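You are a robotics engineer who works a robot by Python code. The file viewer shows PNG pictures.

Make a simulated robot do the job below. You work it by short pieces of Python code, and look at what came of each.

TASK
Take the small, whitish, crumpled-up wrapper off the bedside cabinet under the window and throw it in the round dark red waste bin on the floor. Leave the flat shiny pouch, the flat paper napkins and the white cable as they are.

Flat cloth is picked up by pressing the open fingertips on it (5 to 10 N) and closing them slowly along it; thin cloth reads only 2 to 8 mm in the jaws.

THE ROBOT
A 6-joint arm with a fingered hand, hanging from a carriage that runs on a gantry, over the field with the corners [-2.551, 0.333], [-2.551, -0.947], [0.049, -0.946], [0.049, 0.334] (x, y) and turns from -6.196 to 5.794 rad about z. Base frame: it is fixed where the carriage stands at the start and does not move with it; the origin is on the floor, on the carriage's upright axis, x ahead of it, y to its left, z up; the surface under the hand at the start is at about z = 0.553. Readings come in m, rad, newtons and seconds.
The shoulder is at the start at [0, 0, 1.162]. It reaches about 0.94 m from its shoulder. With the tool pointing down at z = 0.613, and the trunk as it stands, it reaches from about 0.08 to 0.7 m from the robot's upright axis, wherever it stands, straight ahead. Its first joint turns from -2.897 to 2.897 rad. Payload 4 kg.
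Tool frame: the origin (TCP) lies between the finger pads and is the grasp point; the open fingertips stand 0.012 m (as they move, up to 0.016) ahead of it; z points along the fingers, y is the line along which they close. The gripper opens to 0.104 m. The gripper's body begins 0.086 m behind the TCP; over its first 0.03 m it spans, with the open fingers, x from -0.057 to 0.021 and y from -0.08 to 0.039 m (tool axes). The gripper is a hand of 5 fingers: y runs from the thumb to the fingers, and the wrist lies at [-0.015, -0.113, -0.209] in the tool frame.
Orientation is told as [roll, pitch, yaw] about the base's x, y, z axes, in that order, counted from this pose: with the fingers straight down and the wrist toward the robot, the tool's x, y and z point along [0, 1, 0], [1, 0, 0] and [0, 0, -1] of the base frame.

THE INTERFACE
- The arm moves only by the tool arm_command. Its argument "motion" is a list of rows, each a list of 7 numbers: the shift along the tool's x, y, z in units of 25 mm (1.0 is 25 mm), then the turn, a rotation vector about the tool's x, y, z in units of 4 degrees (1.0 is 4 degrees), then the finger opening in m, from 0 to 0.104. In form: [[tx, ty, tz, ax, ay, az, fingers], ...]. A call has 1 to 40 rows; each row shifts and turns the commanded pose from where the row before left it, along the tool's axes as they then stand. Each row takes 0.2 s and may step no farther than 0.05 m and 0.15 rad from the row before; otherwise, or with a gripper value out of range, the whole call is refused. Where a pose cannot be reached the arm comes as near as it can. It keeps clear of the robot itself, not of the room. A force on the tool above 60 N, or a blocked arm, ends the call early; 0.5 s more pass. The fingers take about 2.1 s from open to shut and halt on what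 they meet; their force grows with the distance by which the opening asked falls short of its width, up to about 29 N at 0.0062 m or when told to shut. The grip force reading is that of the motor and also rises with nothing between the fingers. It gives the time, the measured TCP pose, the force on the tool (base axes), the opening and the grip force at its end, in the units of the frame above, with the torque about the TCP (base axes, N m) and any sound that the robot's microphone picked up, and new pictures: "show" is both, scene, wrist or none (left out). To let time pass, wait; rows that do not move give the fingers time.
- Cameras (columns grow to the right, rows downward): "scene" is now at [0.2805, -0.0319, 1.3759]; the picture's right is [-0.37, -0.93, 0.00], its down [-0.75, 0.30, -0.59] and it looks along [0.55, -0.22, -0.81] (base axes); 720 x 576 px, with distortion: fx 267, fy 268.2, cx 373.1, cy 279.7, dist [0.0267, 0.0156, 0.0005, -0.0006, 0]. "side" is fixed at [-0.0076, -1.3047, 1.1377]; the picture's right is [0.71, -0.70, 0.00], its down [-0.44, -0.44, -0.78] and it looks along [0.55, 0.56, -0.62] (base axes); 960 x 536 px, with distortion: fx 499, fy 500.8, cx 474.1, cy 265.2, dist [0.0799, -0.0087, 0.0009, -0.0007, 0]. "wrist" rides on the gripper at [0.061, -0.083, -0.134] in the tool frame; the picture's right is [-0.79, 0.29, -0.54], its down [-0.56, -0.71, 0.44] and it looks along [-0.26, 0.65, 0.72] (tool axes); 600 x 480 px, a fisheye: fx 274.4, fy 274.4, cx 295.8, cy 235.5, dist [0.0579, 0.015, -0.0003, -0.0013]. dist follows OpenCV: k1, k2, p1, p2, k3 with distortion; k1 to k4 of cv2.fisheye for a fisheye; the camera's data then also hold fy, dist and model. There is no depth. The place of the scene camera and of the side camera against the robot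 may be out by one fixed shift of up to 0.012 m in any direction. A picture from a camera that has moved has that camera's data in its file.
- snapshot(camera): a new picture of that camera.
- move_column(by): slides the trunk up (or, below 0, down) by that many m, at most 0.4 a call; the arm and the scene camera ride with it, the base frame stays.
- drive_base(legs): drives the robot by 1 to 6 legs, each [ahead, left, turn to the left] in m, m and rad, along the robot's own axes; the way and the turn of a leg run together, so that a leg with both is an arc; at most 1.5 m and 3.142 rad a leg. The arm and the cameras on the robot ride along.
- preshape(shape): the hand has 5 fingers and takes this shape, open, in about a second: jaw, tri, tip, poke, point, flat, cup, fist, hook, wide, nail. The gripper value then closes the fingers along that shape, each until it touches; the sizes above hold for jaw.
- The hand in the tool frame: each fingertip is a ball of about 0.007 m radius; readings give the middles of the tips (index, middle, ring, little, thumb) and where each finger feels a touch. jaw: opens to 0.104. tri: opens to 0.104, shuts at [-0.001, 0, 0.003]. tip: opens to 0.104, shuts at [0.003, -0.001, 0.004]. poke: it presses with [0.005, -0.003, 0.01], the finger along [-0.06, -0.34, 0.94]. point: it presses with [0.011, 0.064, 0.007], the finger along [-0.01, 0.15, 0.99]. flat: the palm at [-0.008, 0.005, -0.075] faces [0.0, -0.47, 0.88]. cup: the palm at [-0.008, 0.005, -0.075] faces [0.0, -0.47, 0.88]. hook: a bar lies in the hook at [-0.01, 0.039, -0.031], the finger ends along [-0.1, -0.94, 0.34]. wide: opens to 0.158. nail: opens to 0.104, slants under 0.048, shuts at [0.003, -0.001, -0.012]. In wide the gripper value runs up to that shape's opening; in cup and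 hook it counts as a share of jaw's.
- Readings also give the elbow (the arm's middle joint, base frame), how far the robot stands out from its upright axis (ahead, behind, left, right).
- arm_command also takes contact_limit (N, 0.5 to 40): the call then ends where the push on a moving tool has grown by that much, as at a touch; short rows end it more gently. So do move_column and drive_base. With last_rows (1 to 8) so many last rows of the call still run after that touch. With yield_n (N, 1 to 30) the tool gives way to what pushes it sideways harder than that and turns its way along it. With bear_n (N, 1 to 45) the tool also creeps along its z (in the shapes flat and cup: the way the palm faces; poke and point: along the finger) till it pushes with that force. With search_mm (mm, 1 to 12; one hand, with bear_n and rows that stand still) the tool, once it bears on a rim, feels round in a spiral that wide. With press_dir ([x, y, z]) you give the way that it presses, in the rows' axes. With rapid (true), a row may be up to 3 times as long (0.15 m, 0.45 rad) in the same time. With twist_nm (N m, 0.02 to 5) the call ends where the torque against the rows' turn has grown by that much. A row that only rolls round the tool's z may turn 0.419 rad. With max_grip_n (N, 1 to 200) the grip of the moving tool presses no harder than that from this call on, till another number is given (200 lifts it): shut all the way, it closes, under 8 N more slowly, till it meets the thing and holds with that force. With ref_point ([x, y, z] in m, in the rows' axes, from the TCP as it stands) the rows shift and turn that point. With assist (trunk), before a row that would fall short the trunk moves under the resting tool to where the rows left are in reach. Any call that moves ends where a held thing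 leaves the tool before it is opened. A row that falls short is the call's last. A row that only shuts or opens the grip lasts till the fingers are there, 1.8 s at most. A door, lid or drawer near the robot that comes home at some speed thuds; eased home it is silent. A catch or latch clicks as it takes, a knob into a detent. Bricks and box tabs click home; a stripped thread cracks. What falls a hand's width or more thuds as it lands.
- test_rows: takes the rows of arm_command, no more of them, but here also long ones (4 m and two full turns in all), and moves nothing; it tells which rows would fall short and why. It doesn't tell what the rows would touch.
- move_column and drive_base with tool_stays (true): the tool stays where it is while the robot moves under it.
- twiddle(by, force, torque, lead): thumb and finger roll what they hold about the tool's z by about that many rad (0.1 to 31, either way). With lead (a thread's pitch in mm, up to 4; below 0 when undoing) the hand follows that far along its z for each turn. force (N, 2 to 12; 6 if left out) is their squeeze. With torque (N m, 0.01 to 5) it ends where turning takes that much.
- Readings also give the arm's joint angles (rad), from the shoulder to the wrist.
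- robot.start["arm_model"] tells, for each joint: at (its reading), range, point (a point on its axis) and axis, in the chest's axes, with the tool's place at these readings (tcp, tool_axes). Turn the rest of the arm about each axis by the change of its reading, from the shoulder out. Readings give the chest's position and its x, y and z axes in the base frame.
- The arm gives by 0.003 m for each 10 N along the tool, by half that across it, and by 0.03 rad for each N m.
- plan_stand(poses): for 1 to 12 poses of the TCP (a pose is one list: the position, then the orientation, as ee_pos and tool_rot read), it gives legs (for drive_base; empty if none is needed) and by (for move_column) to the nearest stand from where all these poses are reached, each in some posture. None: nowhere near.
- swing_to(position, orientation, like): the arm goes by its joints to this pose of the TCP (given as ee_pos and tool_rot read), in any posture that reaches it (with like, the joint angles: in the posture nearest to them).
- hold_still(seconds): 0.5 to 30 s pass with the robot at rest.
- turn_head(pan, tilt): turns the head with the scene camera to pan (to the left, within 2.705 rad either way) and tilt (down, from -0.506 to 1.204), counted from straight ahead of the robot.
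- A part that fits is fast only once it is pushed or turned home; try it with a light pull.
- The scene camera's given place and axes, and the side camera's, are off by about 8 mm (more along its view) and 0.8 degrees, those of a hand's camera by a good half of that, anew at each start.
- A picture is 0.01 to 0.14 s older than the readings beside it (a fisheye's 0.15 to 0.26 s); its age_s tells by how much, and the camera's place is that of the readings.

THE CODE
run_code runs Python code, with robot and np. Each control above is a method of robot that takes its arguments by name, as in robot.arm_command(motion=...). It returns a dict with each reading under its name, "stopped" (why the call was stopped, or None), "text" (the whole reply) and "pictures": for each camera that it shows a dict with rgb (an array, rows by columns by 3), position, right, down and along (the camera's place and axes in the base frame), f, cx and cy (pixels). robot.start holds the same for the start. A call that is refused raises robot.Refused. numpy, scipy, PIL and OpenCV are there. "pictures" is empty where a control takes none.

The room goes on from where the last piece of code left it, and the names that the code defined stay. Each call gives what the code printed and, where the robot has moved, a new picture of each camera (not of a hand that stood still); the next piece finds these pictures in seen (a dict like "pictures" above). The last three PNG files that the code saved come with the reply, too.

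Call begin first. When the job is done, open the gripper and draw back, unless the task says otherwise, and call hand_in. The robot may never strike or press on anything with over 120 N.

Request:
begin()

```text
The code runs in /workdir/runs/start0.
time_s: 0.0
ee_pos: [0.456, 0.0752, 0.6821]
tool_rot: [0.0, 0.0, -0.002]
force: [-0.2, -0.5, 0.6]
torque: [-0.01, -0.01, -0.01]
width: 0.1035
finger_force: 0.1
shape: jaw
fingertips: [[0.0102, 0.0584, 0.003], [-0.0098, 0.0589, 0.0046], [-0.0308, 0.0587, -0.0002], [-0.0549, 0.0557, -0.0183], [-0.0002, -0.0593, 0.0024]]
joint angles: [-0.361, 0.093, 0.0, 1.962, 1.031, -1.321, -0.724]
elbow: [0.0692, 0.0263, 0.7909]
trunk travel left (down, up): [-0.112, 0.486]
robot x, y, heading: [-0.0006, -0.0043, 0.006]
stands out: [0.534, 0.094, 0.167, 0.094]
chest position: [-0.0001, -0.0004, 1.1625]
chest axes: [[1.0, 0.0, 0.0], [0.0, 1.0, 0.0], [0.0, 0.0, 1.0]]
head pan, tilt: [-0.377, 0.939]
at 0 s; pictures: scene, wrist, side
```

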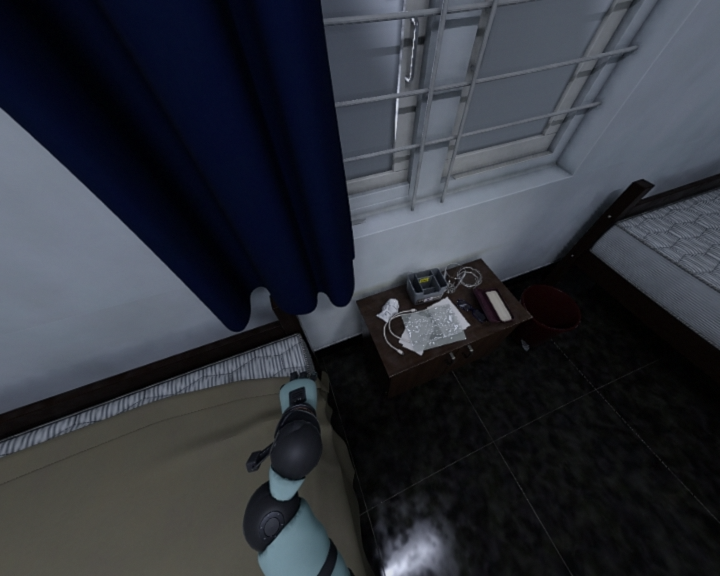

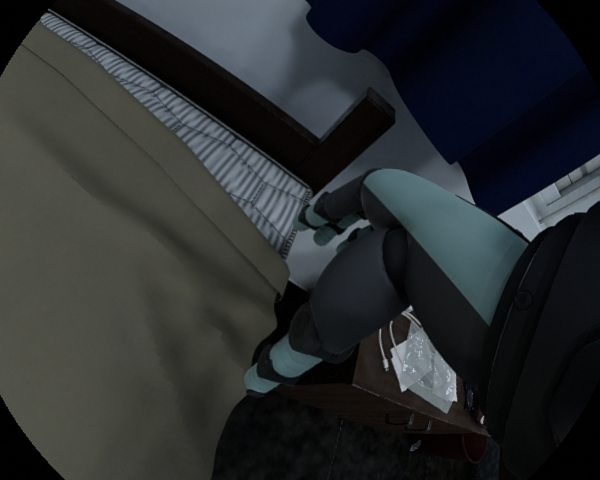

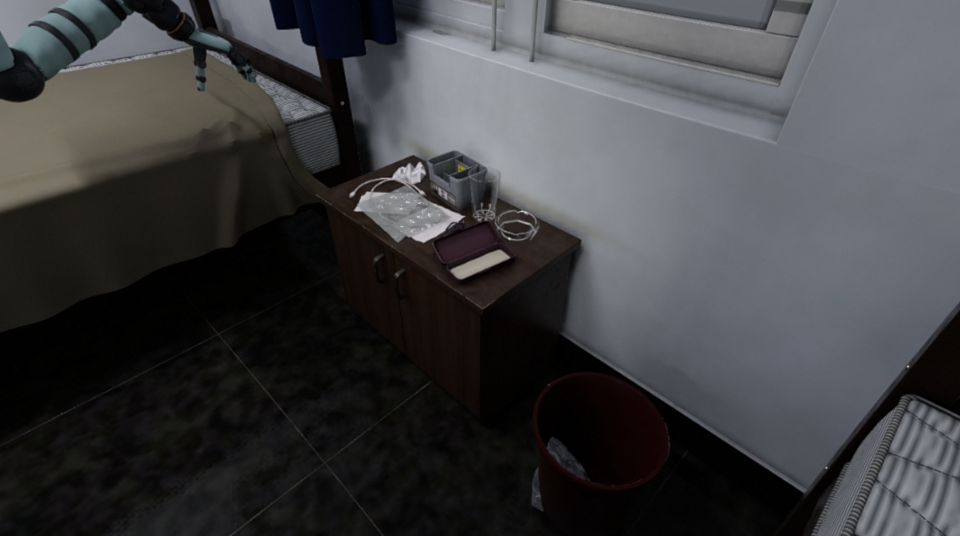

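```python
import cv2, numpy as np
from PIL import Image
S=robot.start
print(S.keys())
for k,v in S['pictures'].items():
    print(k,{a:(b if a!='rgb' else b.shape) for a,b in v.items()})
print(S['arm_model'])
def crop(p,box,s,name,gamma=1.0):
    im=p['rgb'][box[1]:box[3],box[0]:box[2]]
    im=(255*(im/255.)**gamma).astype(np.uint8)
    im=cv2.resize(im,None,fx=s,fy=s,interpolation=cv2.INTER_CUBIC)
    Image.fromarray(im).save(name)
crop(S['pictures']['scene'],(340,230,600,400),4,'a.png',0.7)
crop(S['pictures']['side'],(300,120,600,330),4,'b.png',0.7)
```

```text
dict_keys(['stopped', 'text', 'time_s', 'ee_pos', 'tool_rot', 'force', 'torque', 'width', 'finger_force', 'shape', 'fingertips', 'joint angles', 'elbow', 'trunk travel left (down, up)', 'robot x, y, heading', 'stands out', 'chest position', 'chest axes', 'head pan, tilt', 'pictures', 'arm_model'])
scene {'position': array([ 0.2805, -0.0319,  1.3759]), 'right': array([-0.3684, -0.9297,  0.    ]), 'down': array([-0.7503,  0.2973, -0.5905]), 'along': array([ 0.549 , -0.2175, -0.807 ]), 'f': 267.0, 'cx': 373.1, 'cy': 279.7, 'fy': 268.2, 'dist': array([ 0.0267,  0.0156,  0.0005, -0.0006,  0.    ]), 'model': 'radial', 'age_s': 0.034, 'rgb': (576, 720, 3)}
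wrist {'position': array([0.3749, 0.133 , 0.8144]), 'right': array([ 0.2875, -0.7893,  0.5425]), 'down': array([-0.7065, -0.5573, -0.4364]), 'along': array([ 0.6467, -0.2578, -0.7178]), 'f': 274.4, 'cx': 295.8, 'cy': 235.5, 'fy': 274.4, 'dist': array([ 0.0579,  0.015 , -0.0003, -0.0013]), 'model': 'fisheye', 'age_s': 0.173, 'rgb': (480, 600, 3)}
side {'position': array([-0.0076, -1.3047,  1.1377]), 'right': array([ 0.7113, -0.7029,  0.    ]), 'down': array([-0.4365, -0.4417, -0.7838]), 'along': array([ 0.551 ,  0.5576, -0.621 ]), 'f': 499.0, 'cx': 474.1, 'cy': 265.2, 'fy': 500.8, 'dist': array([ 0.0799, -0.0087,  0.0009, -0.0007,  0.    ]), 'model': 'radial', 'age_s': 0.085, 'rgb': (536, 960, 3)}
{'at': [-0.36093, 0.09198, 0.0, 1.96245, 1.03114, -1.32087, -0.72431], 'range': [[-2.86234, 2.86234], [-1.15192, 2.16421], [0.0, 0.0], [0.03491, 2.56563], [-1.46608, 1.46608], [-2.00713, 2.00713], [-3.00197, 3.00197]], 'point': [[0.0, 0.0, 0.1028], [0.0, 0.0, 0.0], [0.0097, 0.0037, -0.1123], [0.0672, 0.0254, -0.3709], [0.2873, 0.1084, -0.2897], [0.3442, 0.0583, -0.2711], [0.3863, 0.0583, -0.327]], 'axis': [[0.0, 0.0, -1.0], [0.3532, -0.9355, 0.0], [0.0, 0.0, 0.0], [0.3532, -0.9355, 0.0], [0.4349, 0.1642, -0.8854], [-0.5291, -0.749, -0.3988], [0.6016, 0.0003, -0.7988]], 'slides': [False, False, False, False, False, False, False], 'tcp': [0.4576, 0.0734, -0.4803], 'tool_axes': [[-0.0002, 1.0, 0.0003], [1.0, 0.0002, -0.0003], [-0.0003, 0.0003, -1.0]]}
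at 0 s; pictures: a.png, b.png
```

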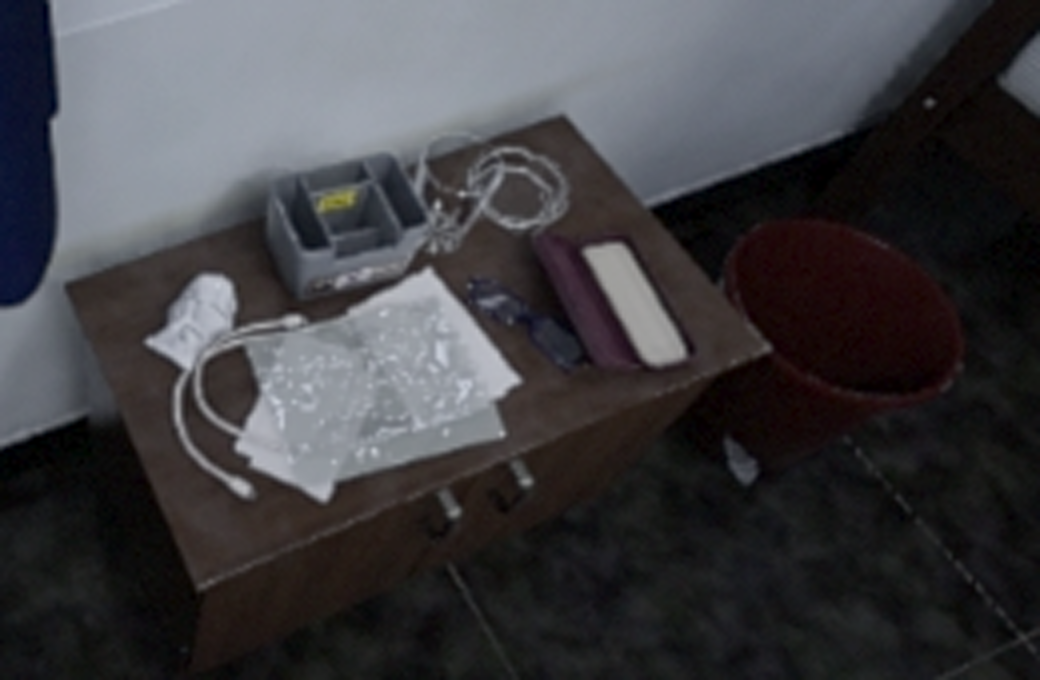

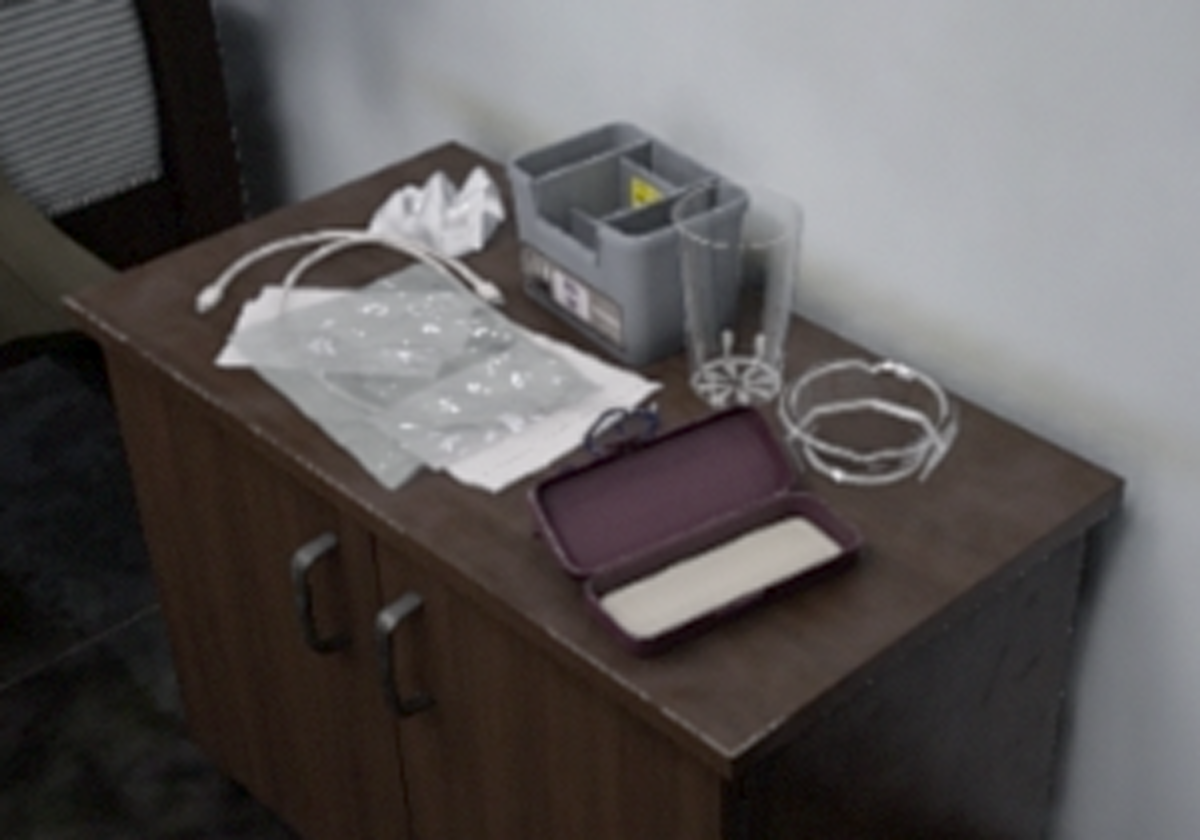

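```python
def ray(p,uv):
    K=np.array([[p['f'],0,p['cx']],[0,p.get('fy',p['f']),p['cy']],[0,0,1.]])
    pt=np.array([[uv]],float)
    if p.get('model')=='fisheye': n=cv2.fisheye.undistortPoints(pt,K,np.array(p['dist'],float).reshape(4,1))[0,0]
    else: n=cv2.undistortPoints(pt,K,np.array(p['dist'],float))[0,0]
    d=n[0]*np.array(p['right'])+n[1]*np.array(p['down'])+np.array(p['along'])
    return np.array(p['position']),d/np.linalg.norm(d)
def proj(p,X):
    K=np.array([[p['f'],0,p['cx']],[0,p.get('fy',p['f']),p['cy']],[0,0,1.]])
    R=np.array([p['right'],p['down'],p['along']])
    c=(np.atleast_2d(X)-p['position'])@R.T
    if p.get('model')=='fisheye': return cv2.fisheye.projectPoints(c.reshape(-1,1,3),np.zeros(3),np.zeros(3),K,np.array(p['dist'],float))[0].reshape(-1,2)
    return cv2.projectPoints(c.reshape(-1,1,3),np.zeros(3),np.zeros(3),K,np.array(p['dist'],float))[0].reshape(-1,2)
def tri(*rs):
    A=np.zeros((3,3));b=np.zeros(3)
    for o,d in rs:
        M=np.eye(3)-np.outer(d,d);A+=M;b+=M@o
    X=np.linalg.solve(A,b)
    return X,[float(np.linalg.norm(np.cross(X-o,d))) for o,d in rs]
def onz(p,uv,z):
    o,d=ray(p,uv);return o+d*(z-o[2])/d[2]
np.set_printoptions(precision=4,suppress=True)
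sc,sd=S['pictures']['scene'],S['pictures']['side']
A=lambda u,v:(340+u/4-.375,230+v/4-.375)
B=lambda u,v:(300+u/4-.375,120+v/4-.375)
for n,a,b in [('FL',(200,588),(65,298)),('BL',(66,286),(452,143)),('BR',(563,115),(1122,480)),('FR',(772,350),(732,757)),('wrap',(195,320),(440,215)),('plug1',(243,490),(207,300)),('plug2',(297,321),(492,293)),('yellow',(337,200),(645,192))]:
    print(n,tri(ray(sc,A(*a)),ray(sd,B(*b))))
print('bin',tri(ray(sc,A(842,312)),ray(sd,(600,430))))
crop(sd,(480,340,720,536),4,'b.png',0.55)
```

```text
FL (array([ 0.5116, -0.1833,  0.4563]), [8.757368334730461e-05, 8.757368334726367e-05])
BL (array([ 0.8389, -0.1789,  0.4521]), [0.003747045540221251, 0.0037470455402211205])
BR (array([ 0.8522, -0.7891,  0.4417]), [0.004733140325142398, 0.004733140325142598])
FR (array([ 0.5203, -0.7941,  0.4437]), [0.0006777506320319054, 0.0006777506320320414])
wrap (array([ 0.747 , -0.2808,  0.4655]), [0.002905655784279777, 0.0029056557842796556])
plug1 (array([ 0.5748, -0.2527,  0.458 ]), [0.00038603407373389117, 0.0003860340737338726])
plug2 (array([ 0.7133, -0.3762,  0.4568]), [0.0028070083322712025, 0.0028070083322713642])
yellow (array([ 0.7874, -0.4477,  0.5295]), [0.003764787933793071, 0.0037647879337933806])
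bin (array([ 0.582 , -1.0627,  0.2533]), [0.002516005276067755, 0.0025160052760678443])
at 0 s; pictures: b.png
```

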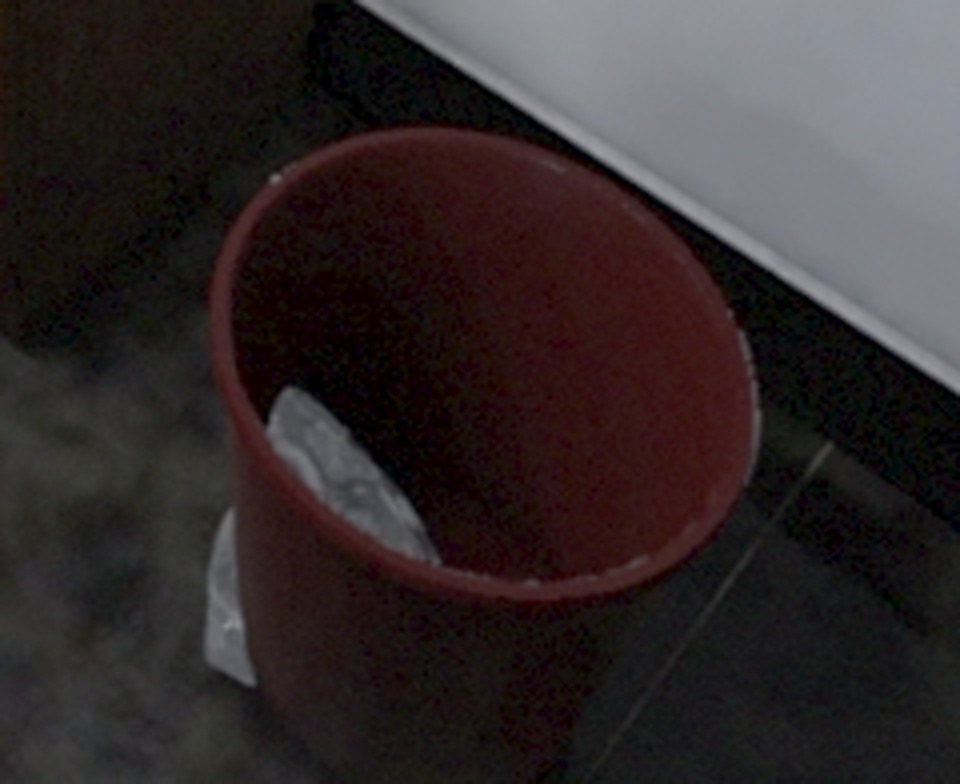

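```python
def topdown(p,z,xr,yr,res=0.0005,gamma=0.7,grid=0.05):
    xs=np.arange(xr[1],xr[0],-res);ys=np.arange(yr[1],yr[0],-res)
    X,Y=np.meshgrid(xs,ys,indexing='ij')
    uv=proj(p,np.stack([X.ravel(),Y.ravel(),np.full(X.size,z)],1)).reshape(X.shape+(2,)).astype(np.float32)
    im=cv2.remap(p['rgb'],uv[...,0],uv[...,1],cv2.INTER_CUBIC)
    im=(255*(im/255.)**gamma).astype(np.uint8).copy()
    for x in np.arange(np.ceil(xr[0]/grid)*grid,xr[1],grid):
        r=int((xr[1]-x)/res);cv2.line(im,(0,r),(im.shape[1],r),(0,200,0),1);cv2.putText(im,'%.2f'%x,(2,r-2),0,0.45,(255,255,0),1)
    for y in np.arange(np.ceil(yr[0]/grid)*grid,yr[1],grid):
        c=int((yr[1]-y)/res);cv2.line(im,(c,0),(c,im.shape[0]),(0,200,0),1);cv2.putText(im,'%.2f'%y,(c+2,12),0,0.45,(255,255,0),1)
    return im
Image.fromarray(np.hstack([topdown(p,0.455,(0.5,0.9),(-0.48,-0.15)) for p in (sc,sd)])).save('a.png')
print('curtain',tri(ray(sc,(343,306)),ray(sd,(388,44))),tri(ray(sc,(303,314)),ray(sd,(343,57))))
print('post',tri(ray(sc,(275,297)),ray(sd,(335,58))))
for pitch in (0,-0.2,-0.35,-0.5):
    print(pitch,robot.plan_stand(poses=[[0.747,-0.281,0.465,0,pitch,0],[0.72,-0.281,0.58,0,pitch,0]]))
```

```text
curtain (array([ 0.7502, -0.1285,  0.7293]), [0.07762875335613632, 0.0776287533561361]) (array([0.7396, 0.0079, 0.6964]), [0.03198341094147234, 0.031983410941472244])
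post (array([0.7937, 0.0841, 0.6876]), [0.0038117947227932288, 0.0038117947227932604])
0 {'stopped': None, 'text': 'legs: None\nby: None', 'legs': None, 'by': None, 'pictures': {}}
-0.2 {'stopped': None, 'text': 'legs: None\nby: None', 'legs': None, 'by': None, 'pictures': {}}
-0.35 {'stopped': None, 'text': 'legs: None\nby: None', 'legs': None, 'by': None, 'pictures': {}}
-0.5 {'stopped': None, 'text': 'legs: None\nby: None', 'legs': None, 'by': None, 'pictures': {}}
at 0 s; pictures: scene, wrist, side, a.png
```

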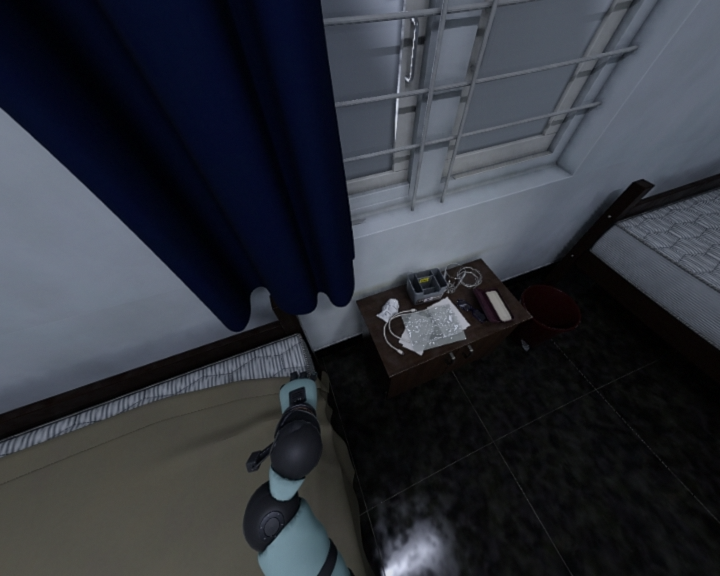

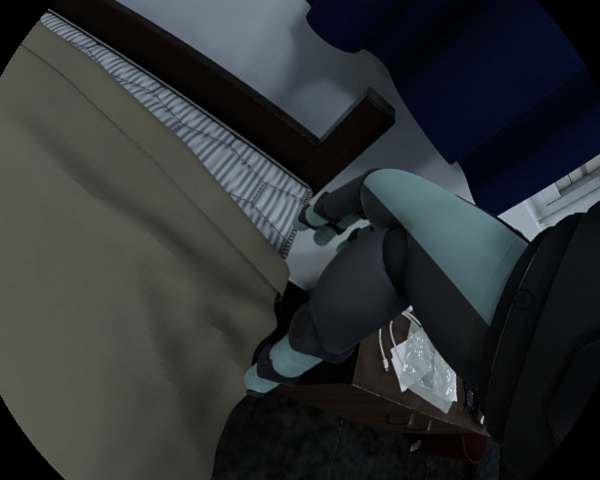

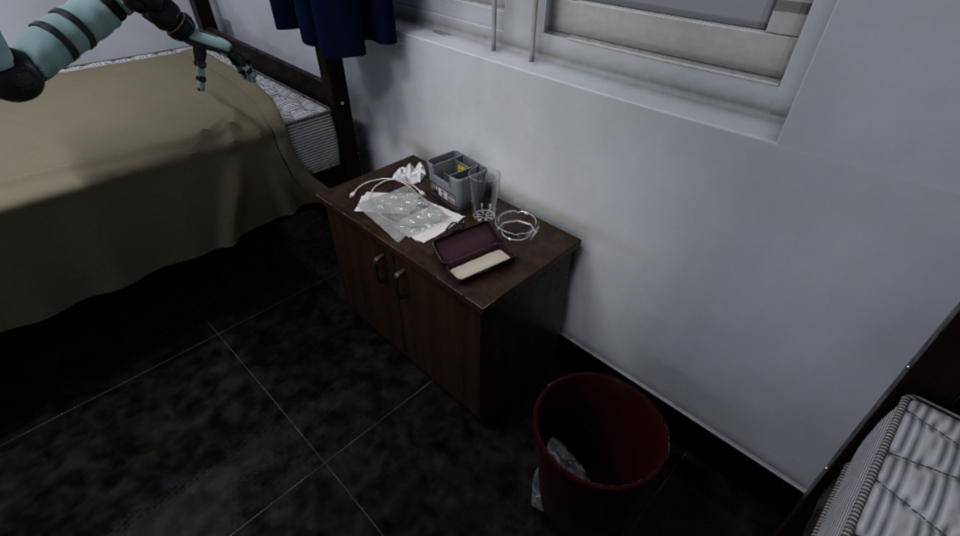

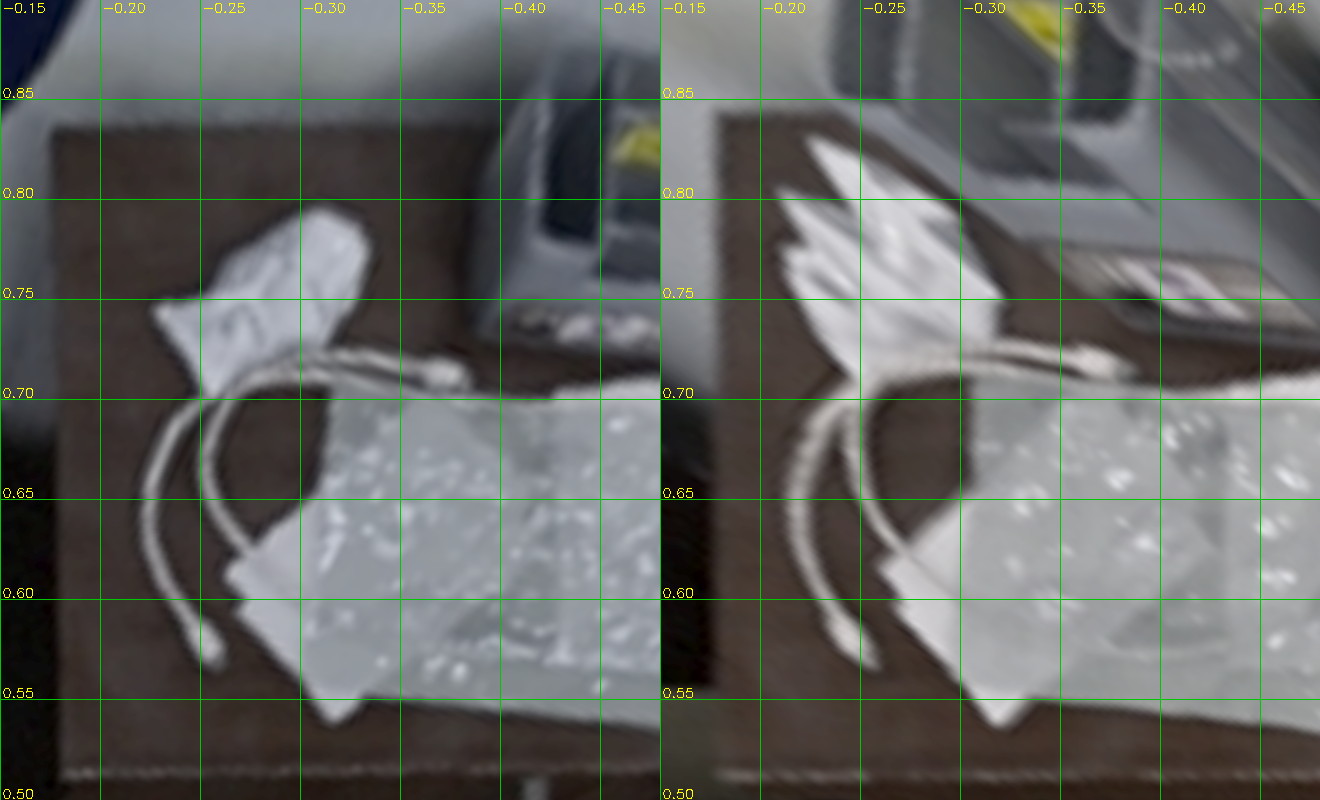

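```python
from scipy.spatial.transform import Rotation as Rot
from scipy.optimize import least_squares
M=S['arm_model']
at=np.array(M['at']);rg=np.array(M['range']);P=np.array(M['point']);AX=np.array(M['axis'])
T0=np.array(M['tcp']);R0m=np.array(M['tool_axes']).T
R0=np.array([[0,1,0],[1,0,0],[0,0,-1.]]).T
act=[0,1,3,4,5,6]
def fk(q,pts=False):
    R=np.eye(3);t=np.zeros(3);out=[]
    for i in range(7):
        out.append(R@P[i]+t)
        if i==2: continue
        a=AX[i]/np.linalg.norm(AX[i])
        Ri=Rot.from_rotvec(a*(q[i]-at[i])).as_matrix()
        t=t+R@(P[i]-Ri@P[i]);R=R@Ri
    if pts: return R@T0+t,R@R0m,np.array(out)
    return R@T0+t,R@R0m
def rpy2R(r): return Rot.from_euler('xyz',r).as_matrix()@R0
def R2rpy(R): return Rot.from_matrix(R@R0.T).as_euler('xyz')
def ik(p,R,q0=None,n=6,seed=0):
    rng=np.random.default_rng(seed);res=[]
    for k in range(n):
        s=(at if q0 is None else np.array(q0))[act] if k==0 else rng.uniform(rg[act,0],rg[act,1])*0.7
        if k>0: s[0]=rng.uniform(-.5,.5);s[1]=0.7;s[2]=0.6
        s=np.clip(s,rg[act,0]+1e-3,rg[act,1]-1e-3)
        def f(x):
            q=np.zeros(7);q[act]=x;a,b=fk(q)
            return np.r_[a-p,0.2*Rot.from_matrix(b@R.T).as_rotvec()]
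        r=least_squares(f,s,bounds=(rg[act,0],rg[act,1]),max_nfev=60)
        q=np.zeros(7);q[act]=r.x;res.append((np.linalg.norm(r.fun),q))
        if res[-1][0]<1e-4: break
    return min(res,key=lambda a:a[0])
ch=np.array([0.049,-0.281,1.1625-0.112])
W=np.array([0.747,-0.281,0.465])
import time;t=time.time()
for yaw in (-1.2,-0.6,0,0.6,1.2):
    for pitch in (0,-0.2,-0.4,-0.6):
        R=Rot.from_euler('y',pitch).as_matrix()@rpy2R([0,0,yaw])
        e,q=ik(W-ch,R,n=3)
        print(yaw,pitch,round(e,4),q.round(2))
print(time.time()-t)
```

```text
-1.2 0 0.0493 [-0.2   0.95  0.    0.14  0.71 -0.65  0.8 ]
-1.2 -0.2 0.0314 [-0.22  0.91  0.    0.16  0.72 -0.52  0.91]
-1.2 -0.4 0.0192 [-0.25  0.86  0.    0.18  0.74 -0.37  1.03]
-1.2 -0.6 0.0147 [-0.27  0.79  0.    0.2   0.75 -0.2   1.17]
-0.6 0 0.0086 [-0.14  0.92  0.    0.19  0.47 -0.52  0.38]
-0.6 -0.2 0.0 [-0.16  0.71  0.    0.51  0.51 -0.46  0.38]
-0.6 -0.4 0.0 [-0.17  0.59  0.    0.64  0.51 -0.28  0.46]
-0.6 -0.6 0.0 [-0.18  0.56  0.    0.56  0.51  0.01  0.59]
0 0 0.0 [ 0.03  0.75  0.    0.53 -0.02 -0.64 -0.01]
0 -0.2 0.0 [ 0.03  0.58  0.    0.76 -0.03 -0.5  -0.01]
0 -0.4 0.0 [ 0.03  0.49  0.    0.81 -0.03 -0.25 -0.01]
0 -0.6 0.0 [ 0.04  0.46  0.    0.73 -0.03  0.06 -0.01]
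0.6 0 0.0208 [ 0.17  0.92  0.    0.19 -0.45 -0.51 -0.41]
0.6 -0.2 0.0048 [ 0.19  0.87  0.    0.2  -0.49 -0.33 -0.48]
0.6 -0.4 0.0 [ 0.21  0.71  0.    0.43 -0.53 -0.21 -0.52]
0.6 -0.6 0.0 [ 0.23  0.67  0.    0.38 -0.55  0.05 -0.64]
1.2 0 0.064 [ 0.2   0.96  0.    0.15 -0.66 -0.63 -0.83]
1.2 -0.2 0.0448 [ 0.22  0.93  0.    0.17 -0.68 -0.51 -0.92]
1.2 -0.4 0.03 [ 0.24  0.88  0.    0.18 -0.71 -0.37 -1.03]
1.2 -0.6 0.0215 [ 0.27  0.83  0.    0.2  -0.74 -0.21 -1.16]
2.499514102935791
at 0 s; pictures: none, as the robot has not moved
```

```python
r=robot.drive_base(legs=[[0.0,-0.28,0],[0.046,0,0]])
print(r['text'])
r=robot.turn_head(pan=0.0,tilt=1.1)
print(r['text'])
```

```text
time_s: 2.7
ee_pos: [0.5037, -0.2033, 0.6823]
tool_rot: [0.001, -0.001, 0.003]
force: [-0.6, -0.5, 1.0]
torque: [-0.01, 0.07, -0.01]
width: 0.104
finger_force: 0.1
shape: jaw
fingertips: [[0.0102, 0.0584, 0.003], [-0.0098, 0.0589, 0.0046], [-0.0308, 0.0587, -0.0002], [-0.0549, 0.0557, -0.0183], [-0.0002, -0.0593, 0.0024]]
joint angles: [-0.361, 0.093, 0.0, 1.962, 1.031, -1.321, -0.724]
elbow: [0.114, -0.2516, 0.79]
trunk travel left (down, up): [-0.112, 0.486]
robot x, y, heading: [0.0455, -0.2792, -0.004]
stands out: [0.534, 0.094, 0.168, 0.094]
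chest position: [0.0481, -0.2776, 1.1618]
chest axes: [[1.0, 0.0025, 0.0003], [-0.0025, 1.0, 0.0001], [-0.0003, -0.0001, 1.0]]
head pan, tilt: [-0.377, 0.939]
time_s: 4.0
ee_pos: [0.5035, -0.2035, 0.6821]
tool_rot: [0.001, -0.001, 0.003]
force: [-0.3, 0.7, -0.4]
torque: [0.0, -0.03, 0.02]
width: 0.104
finger_force: 0.0
shape: jaw
fingertips: [[0.0102, 0.0584, 0.003], [-0.0098, 0.0589, 0.0046], [-0.0308, 0.0587, -0.0002], [-0.0549, 0.0557, -0.0183], [-0.0002, -0.0593, 0.0024]]
joint angles: [-0.361, 0.093, 0.0, 1.962, 1.031, -1.321, -0.724]
elbow: [0.114, -0.2516, 0.79]
trunk travel left (down, up): [-0.112, 0.486]
robot x, y, heading: [0.0458, -0.2793, -0.004]
stands out: [0.534, 0.094, 0.167, 0.094]
chest position: [0.048, -0.2777, 1.1618]
chest axes: [[1.0, 0.0025, 0.0], [-0.0025, 1.0, 0.0], [0.0, 0.0, 1.0]]
head pan, tilt: [-0.002, 1.1]
at 4 s; pictures: scene, wrist, side
```

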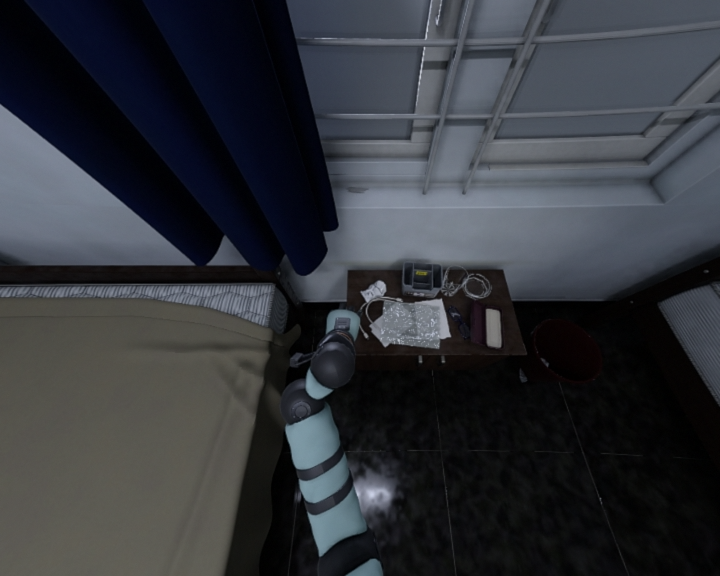

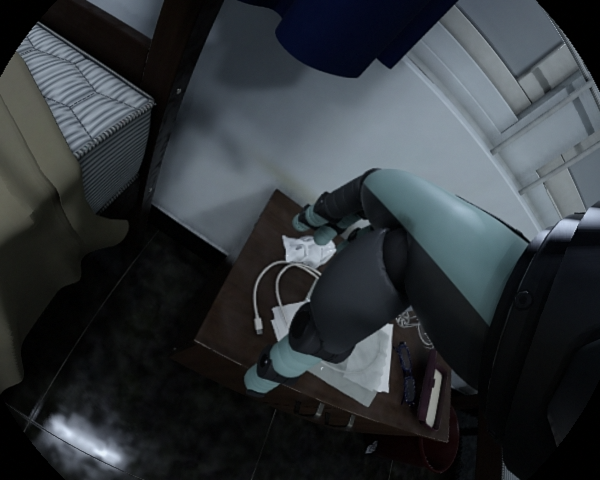

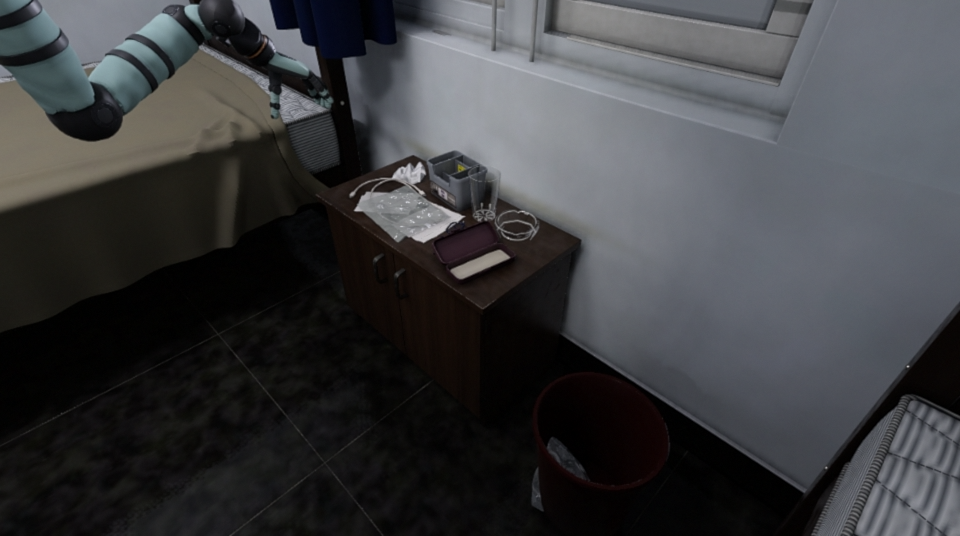

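```python
pics=[sc,sd,seen['scene'],seen['wrist']]
cur=r
def rows_to(p,R,w,frm=None,step=0.02,astep=0.08,nmin=1):
    if frm is None: frm=(np.array(cur['ee_pos']),rpy2R(cur['tool_rot']))
    p0,Ra=frm;p=np.array(p,float)
    rv=Rot.from_matrix(Ra.T@R).as_rotvec()
    n=int(max(nmin,np.ceil(np.linalg.norm(p-p0)/step),np.ceil(np.linalg.norm(rv)/astep)))
    rows=[];Rk=Ra
    for k in range(n):
        d=Rk.T@((p-p0)/n)
        rows.append([*(d/0.025),*(rv/n/np.radians(4)),w]);Rk=Rk@Rot.from_rotvec(rv/n).as_matrix()
    return [[float(x) for x in a] for a in rows]
def brief(r):
    print({k:r.get(k) for k in ('stopped','ee_pos','tool_rot','force','width','finger_force','joint angles','chest position','trunk travel left (down, up)')})
def go(p,R,w,step=0.02,astep=0.08,**k):
    global cur
    cur=robot.arm_command(motion=rows_to(p,R,w,step=step,astep=astep),**k);brief(cur);return cur
def RR(pitch,yaw,roll=0): return Rot.from_euler('x',roll).as_matrix()@Rot.from_euler('y',pitch).as_matrix()@rpy2R([0,0,yaw])
go([0.58,-0.29,0.70],RR(-0.1,0),0.104)
cur=robot.move_column(by=-0.112);brief(cur)
for pitch,yaw in [(0,0),(-0.2,0),(-0.2,0.4),(-0.3,0.6),(-0.3,-0.6)]:
    print(pitch,yaw,robot.test_rows(motion=rows_to(W,RR(pitch,yaw),0.104,step=0.04))['text'])
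```

```text
{'stopped': None, 'ee_pos': [0.5815, -0.2903, 0.7], 'tool_rot': [0.0, -0.096, 0.002], 'force': [0.0, -0.7, 0.5], 'width': 0.104, 'finger_force': 0.1, 'joint angles': [0.12, 0.152, 0.0, 1.852, -0.258, -1.257, 0.157], 'chest position': [0.0482, -0.2777, 1.1618], 'trunk travel left (down, up)': [-0.112, 0.486]}
{'stopped': None, 'ee_pos': [0.579, -0.2903, 0.589], 'tool_rot': [-0.003, -0.1, 0.001], 'force': [-0.1, 1.2, -0.5], 'width': 0.104, 'finger_force': 0.0, 'joint angles': [0.119, 0.15, 0.0, 1.855, -0.253, -1.253, 0.152], 'chest position': [0.0462, -0.2775, 1.0498], 'trunk travel left (down, up)': [0.0, 0.598]}
0 0 every row is in reach
fingertips at the last pose, as now bent (base frame): [[0.806, -0.27, 0.46], [0.807, -0.291, 0.459], [0.807, -0.312, 0.463], [0.803, -0.336, 0.481], [0.689, -0.281, 0.461]]
-0.2 0 every row is in reach
fingertips at the last pose, as now bent (base frame): [[0.805, -0.27, 0.472], [0.806, -0.291, 0.471], [0.806, -0.312, 0.475], [0.798, -0.336, 0.491], [0.69, -0.28, 0.449]]
-0.2 0.4 every row is in reach
fingertips at the last pose, as now bent (base frame): [[0.797, -0.248, 0.47], [0.806, -0.267, 0.471], [0.813, -0.286, 0.476], [0.815, -0.31, 0.495], [0.695, -0.304, 0.45]]
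-0.3 0.6 would fall short: row 8 (row 8: the arm is stretched; short by 0.003 m and 0.0 rad; no clear posture reaches the last pose from here; with assist the robot looks for a place from which the rows are in reach)
fingertips at the last pose, as now bent (base frame): [[0.789, -0.239, 0.473], [0.801, -0.256, 0.475], [0.811, -0.273, 0.483], [0.816, -0.295, 0.503], [0.702, -0.314, 0.447]]
-0.3 -0.6 every row is in reach
fingertips at the last pose, as now bent (base frame): [[0.8, -0.304, 0.476], [0.79, -0.322, 0.472], [0.777, -0.34, 0.472], [0.756, -0.357, 0.484], [0.702, -0.247, 0.447]]
at 7 s; pictures: scene, wrist, side
```

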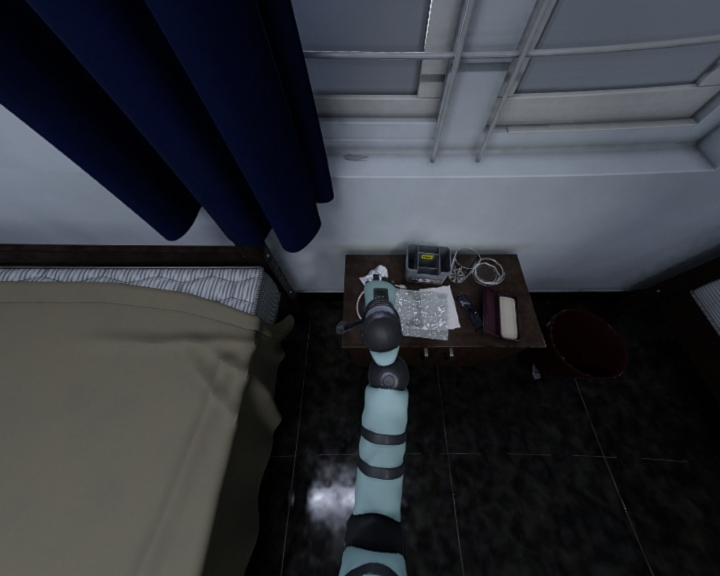

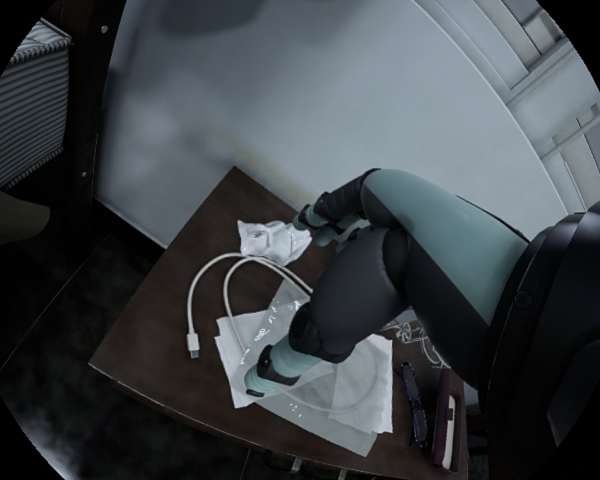

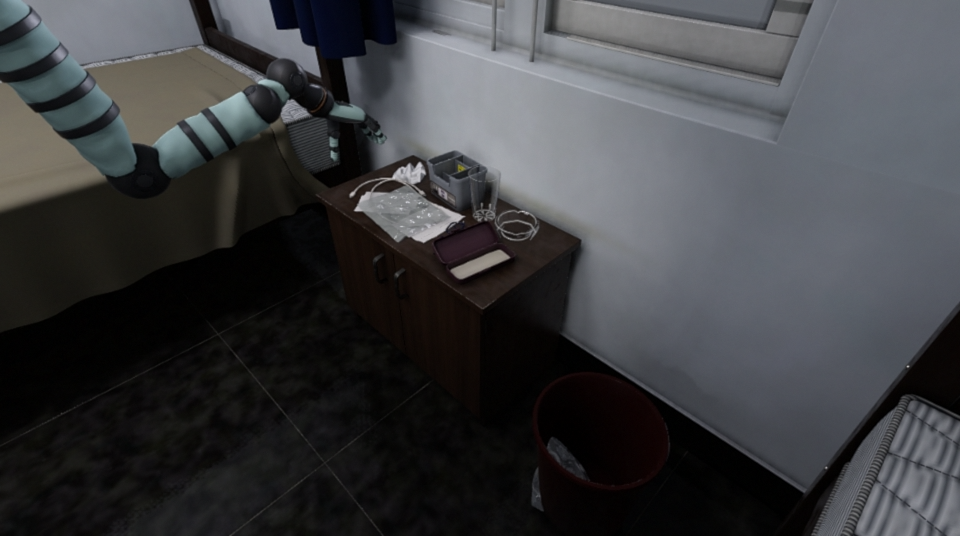

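```python
w0=seen['wrist'];sc2=seen['scene']
go([0.68,-0.29,0.56],RR(0,0),0.104)
robot.hold_still(seconds=0.5)
w1=robot.snapshot(camera='wrist')['pictures']['wrist']
go([0.745,-0.285,0.55],RR(0,0),0.104)
robot.hold_still(seconds=0.5)
w2=robot.snapshot(camera='wrist')['pictures']['wrist']
crop(w1,(170,170,370,370),5,'a.png',0.9)
crop(w2,(150,230,350,430),5,'b.png',0.9)
Image.fromarray(np.hstack([topdown(p,0.455,(0.62,0.86),(-0.38,-0.18),res=0.0004,grid=0.02,gamma=1) for p in (w0,w1,w2)])).save('c.png')
```

```text
{'stopped': None, 'ee_pos': [0.6808, -0.2904, 0.5591], 'tool_rot': [0.001, 0.0, 0.002], 'force': [-0.7, -0.1, -0.6], 'width': 0.104, 'finger_force': 0.0, 'joint angles': [0.073, 0.452, 0.0, 1.353, -0.113, -1.157, 0.047], 'chest position': [0.0458, -0.2776, 1.0498], 'trunk travel left (down, up)': [0.0, 0.598]}
{'stopped': None, 'ee_pos': [0.7469, -0.2853, 0.5492], 'tool_rot': [0.003, 0.001, -0.007], 'force': [-0.3, 0.0, -0.4], 'width': 0.104, 'finger_force': 0.1, 'joint angles': [0.045, 0.665, 0.0, 0.963, -0.044, -0.984, 0.009], 'chest position': [0.046, -0.2776, 1.0498], 'trunk travel left (down, up)': [0.0, 0.598]}
at 11 s; pictures: scene, wrist, side, a.png, b.png, c.png
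```

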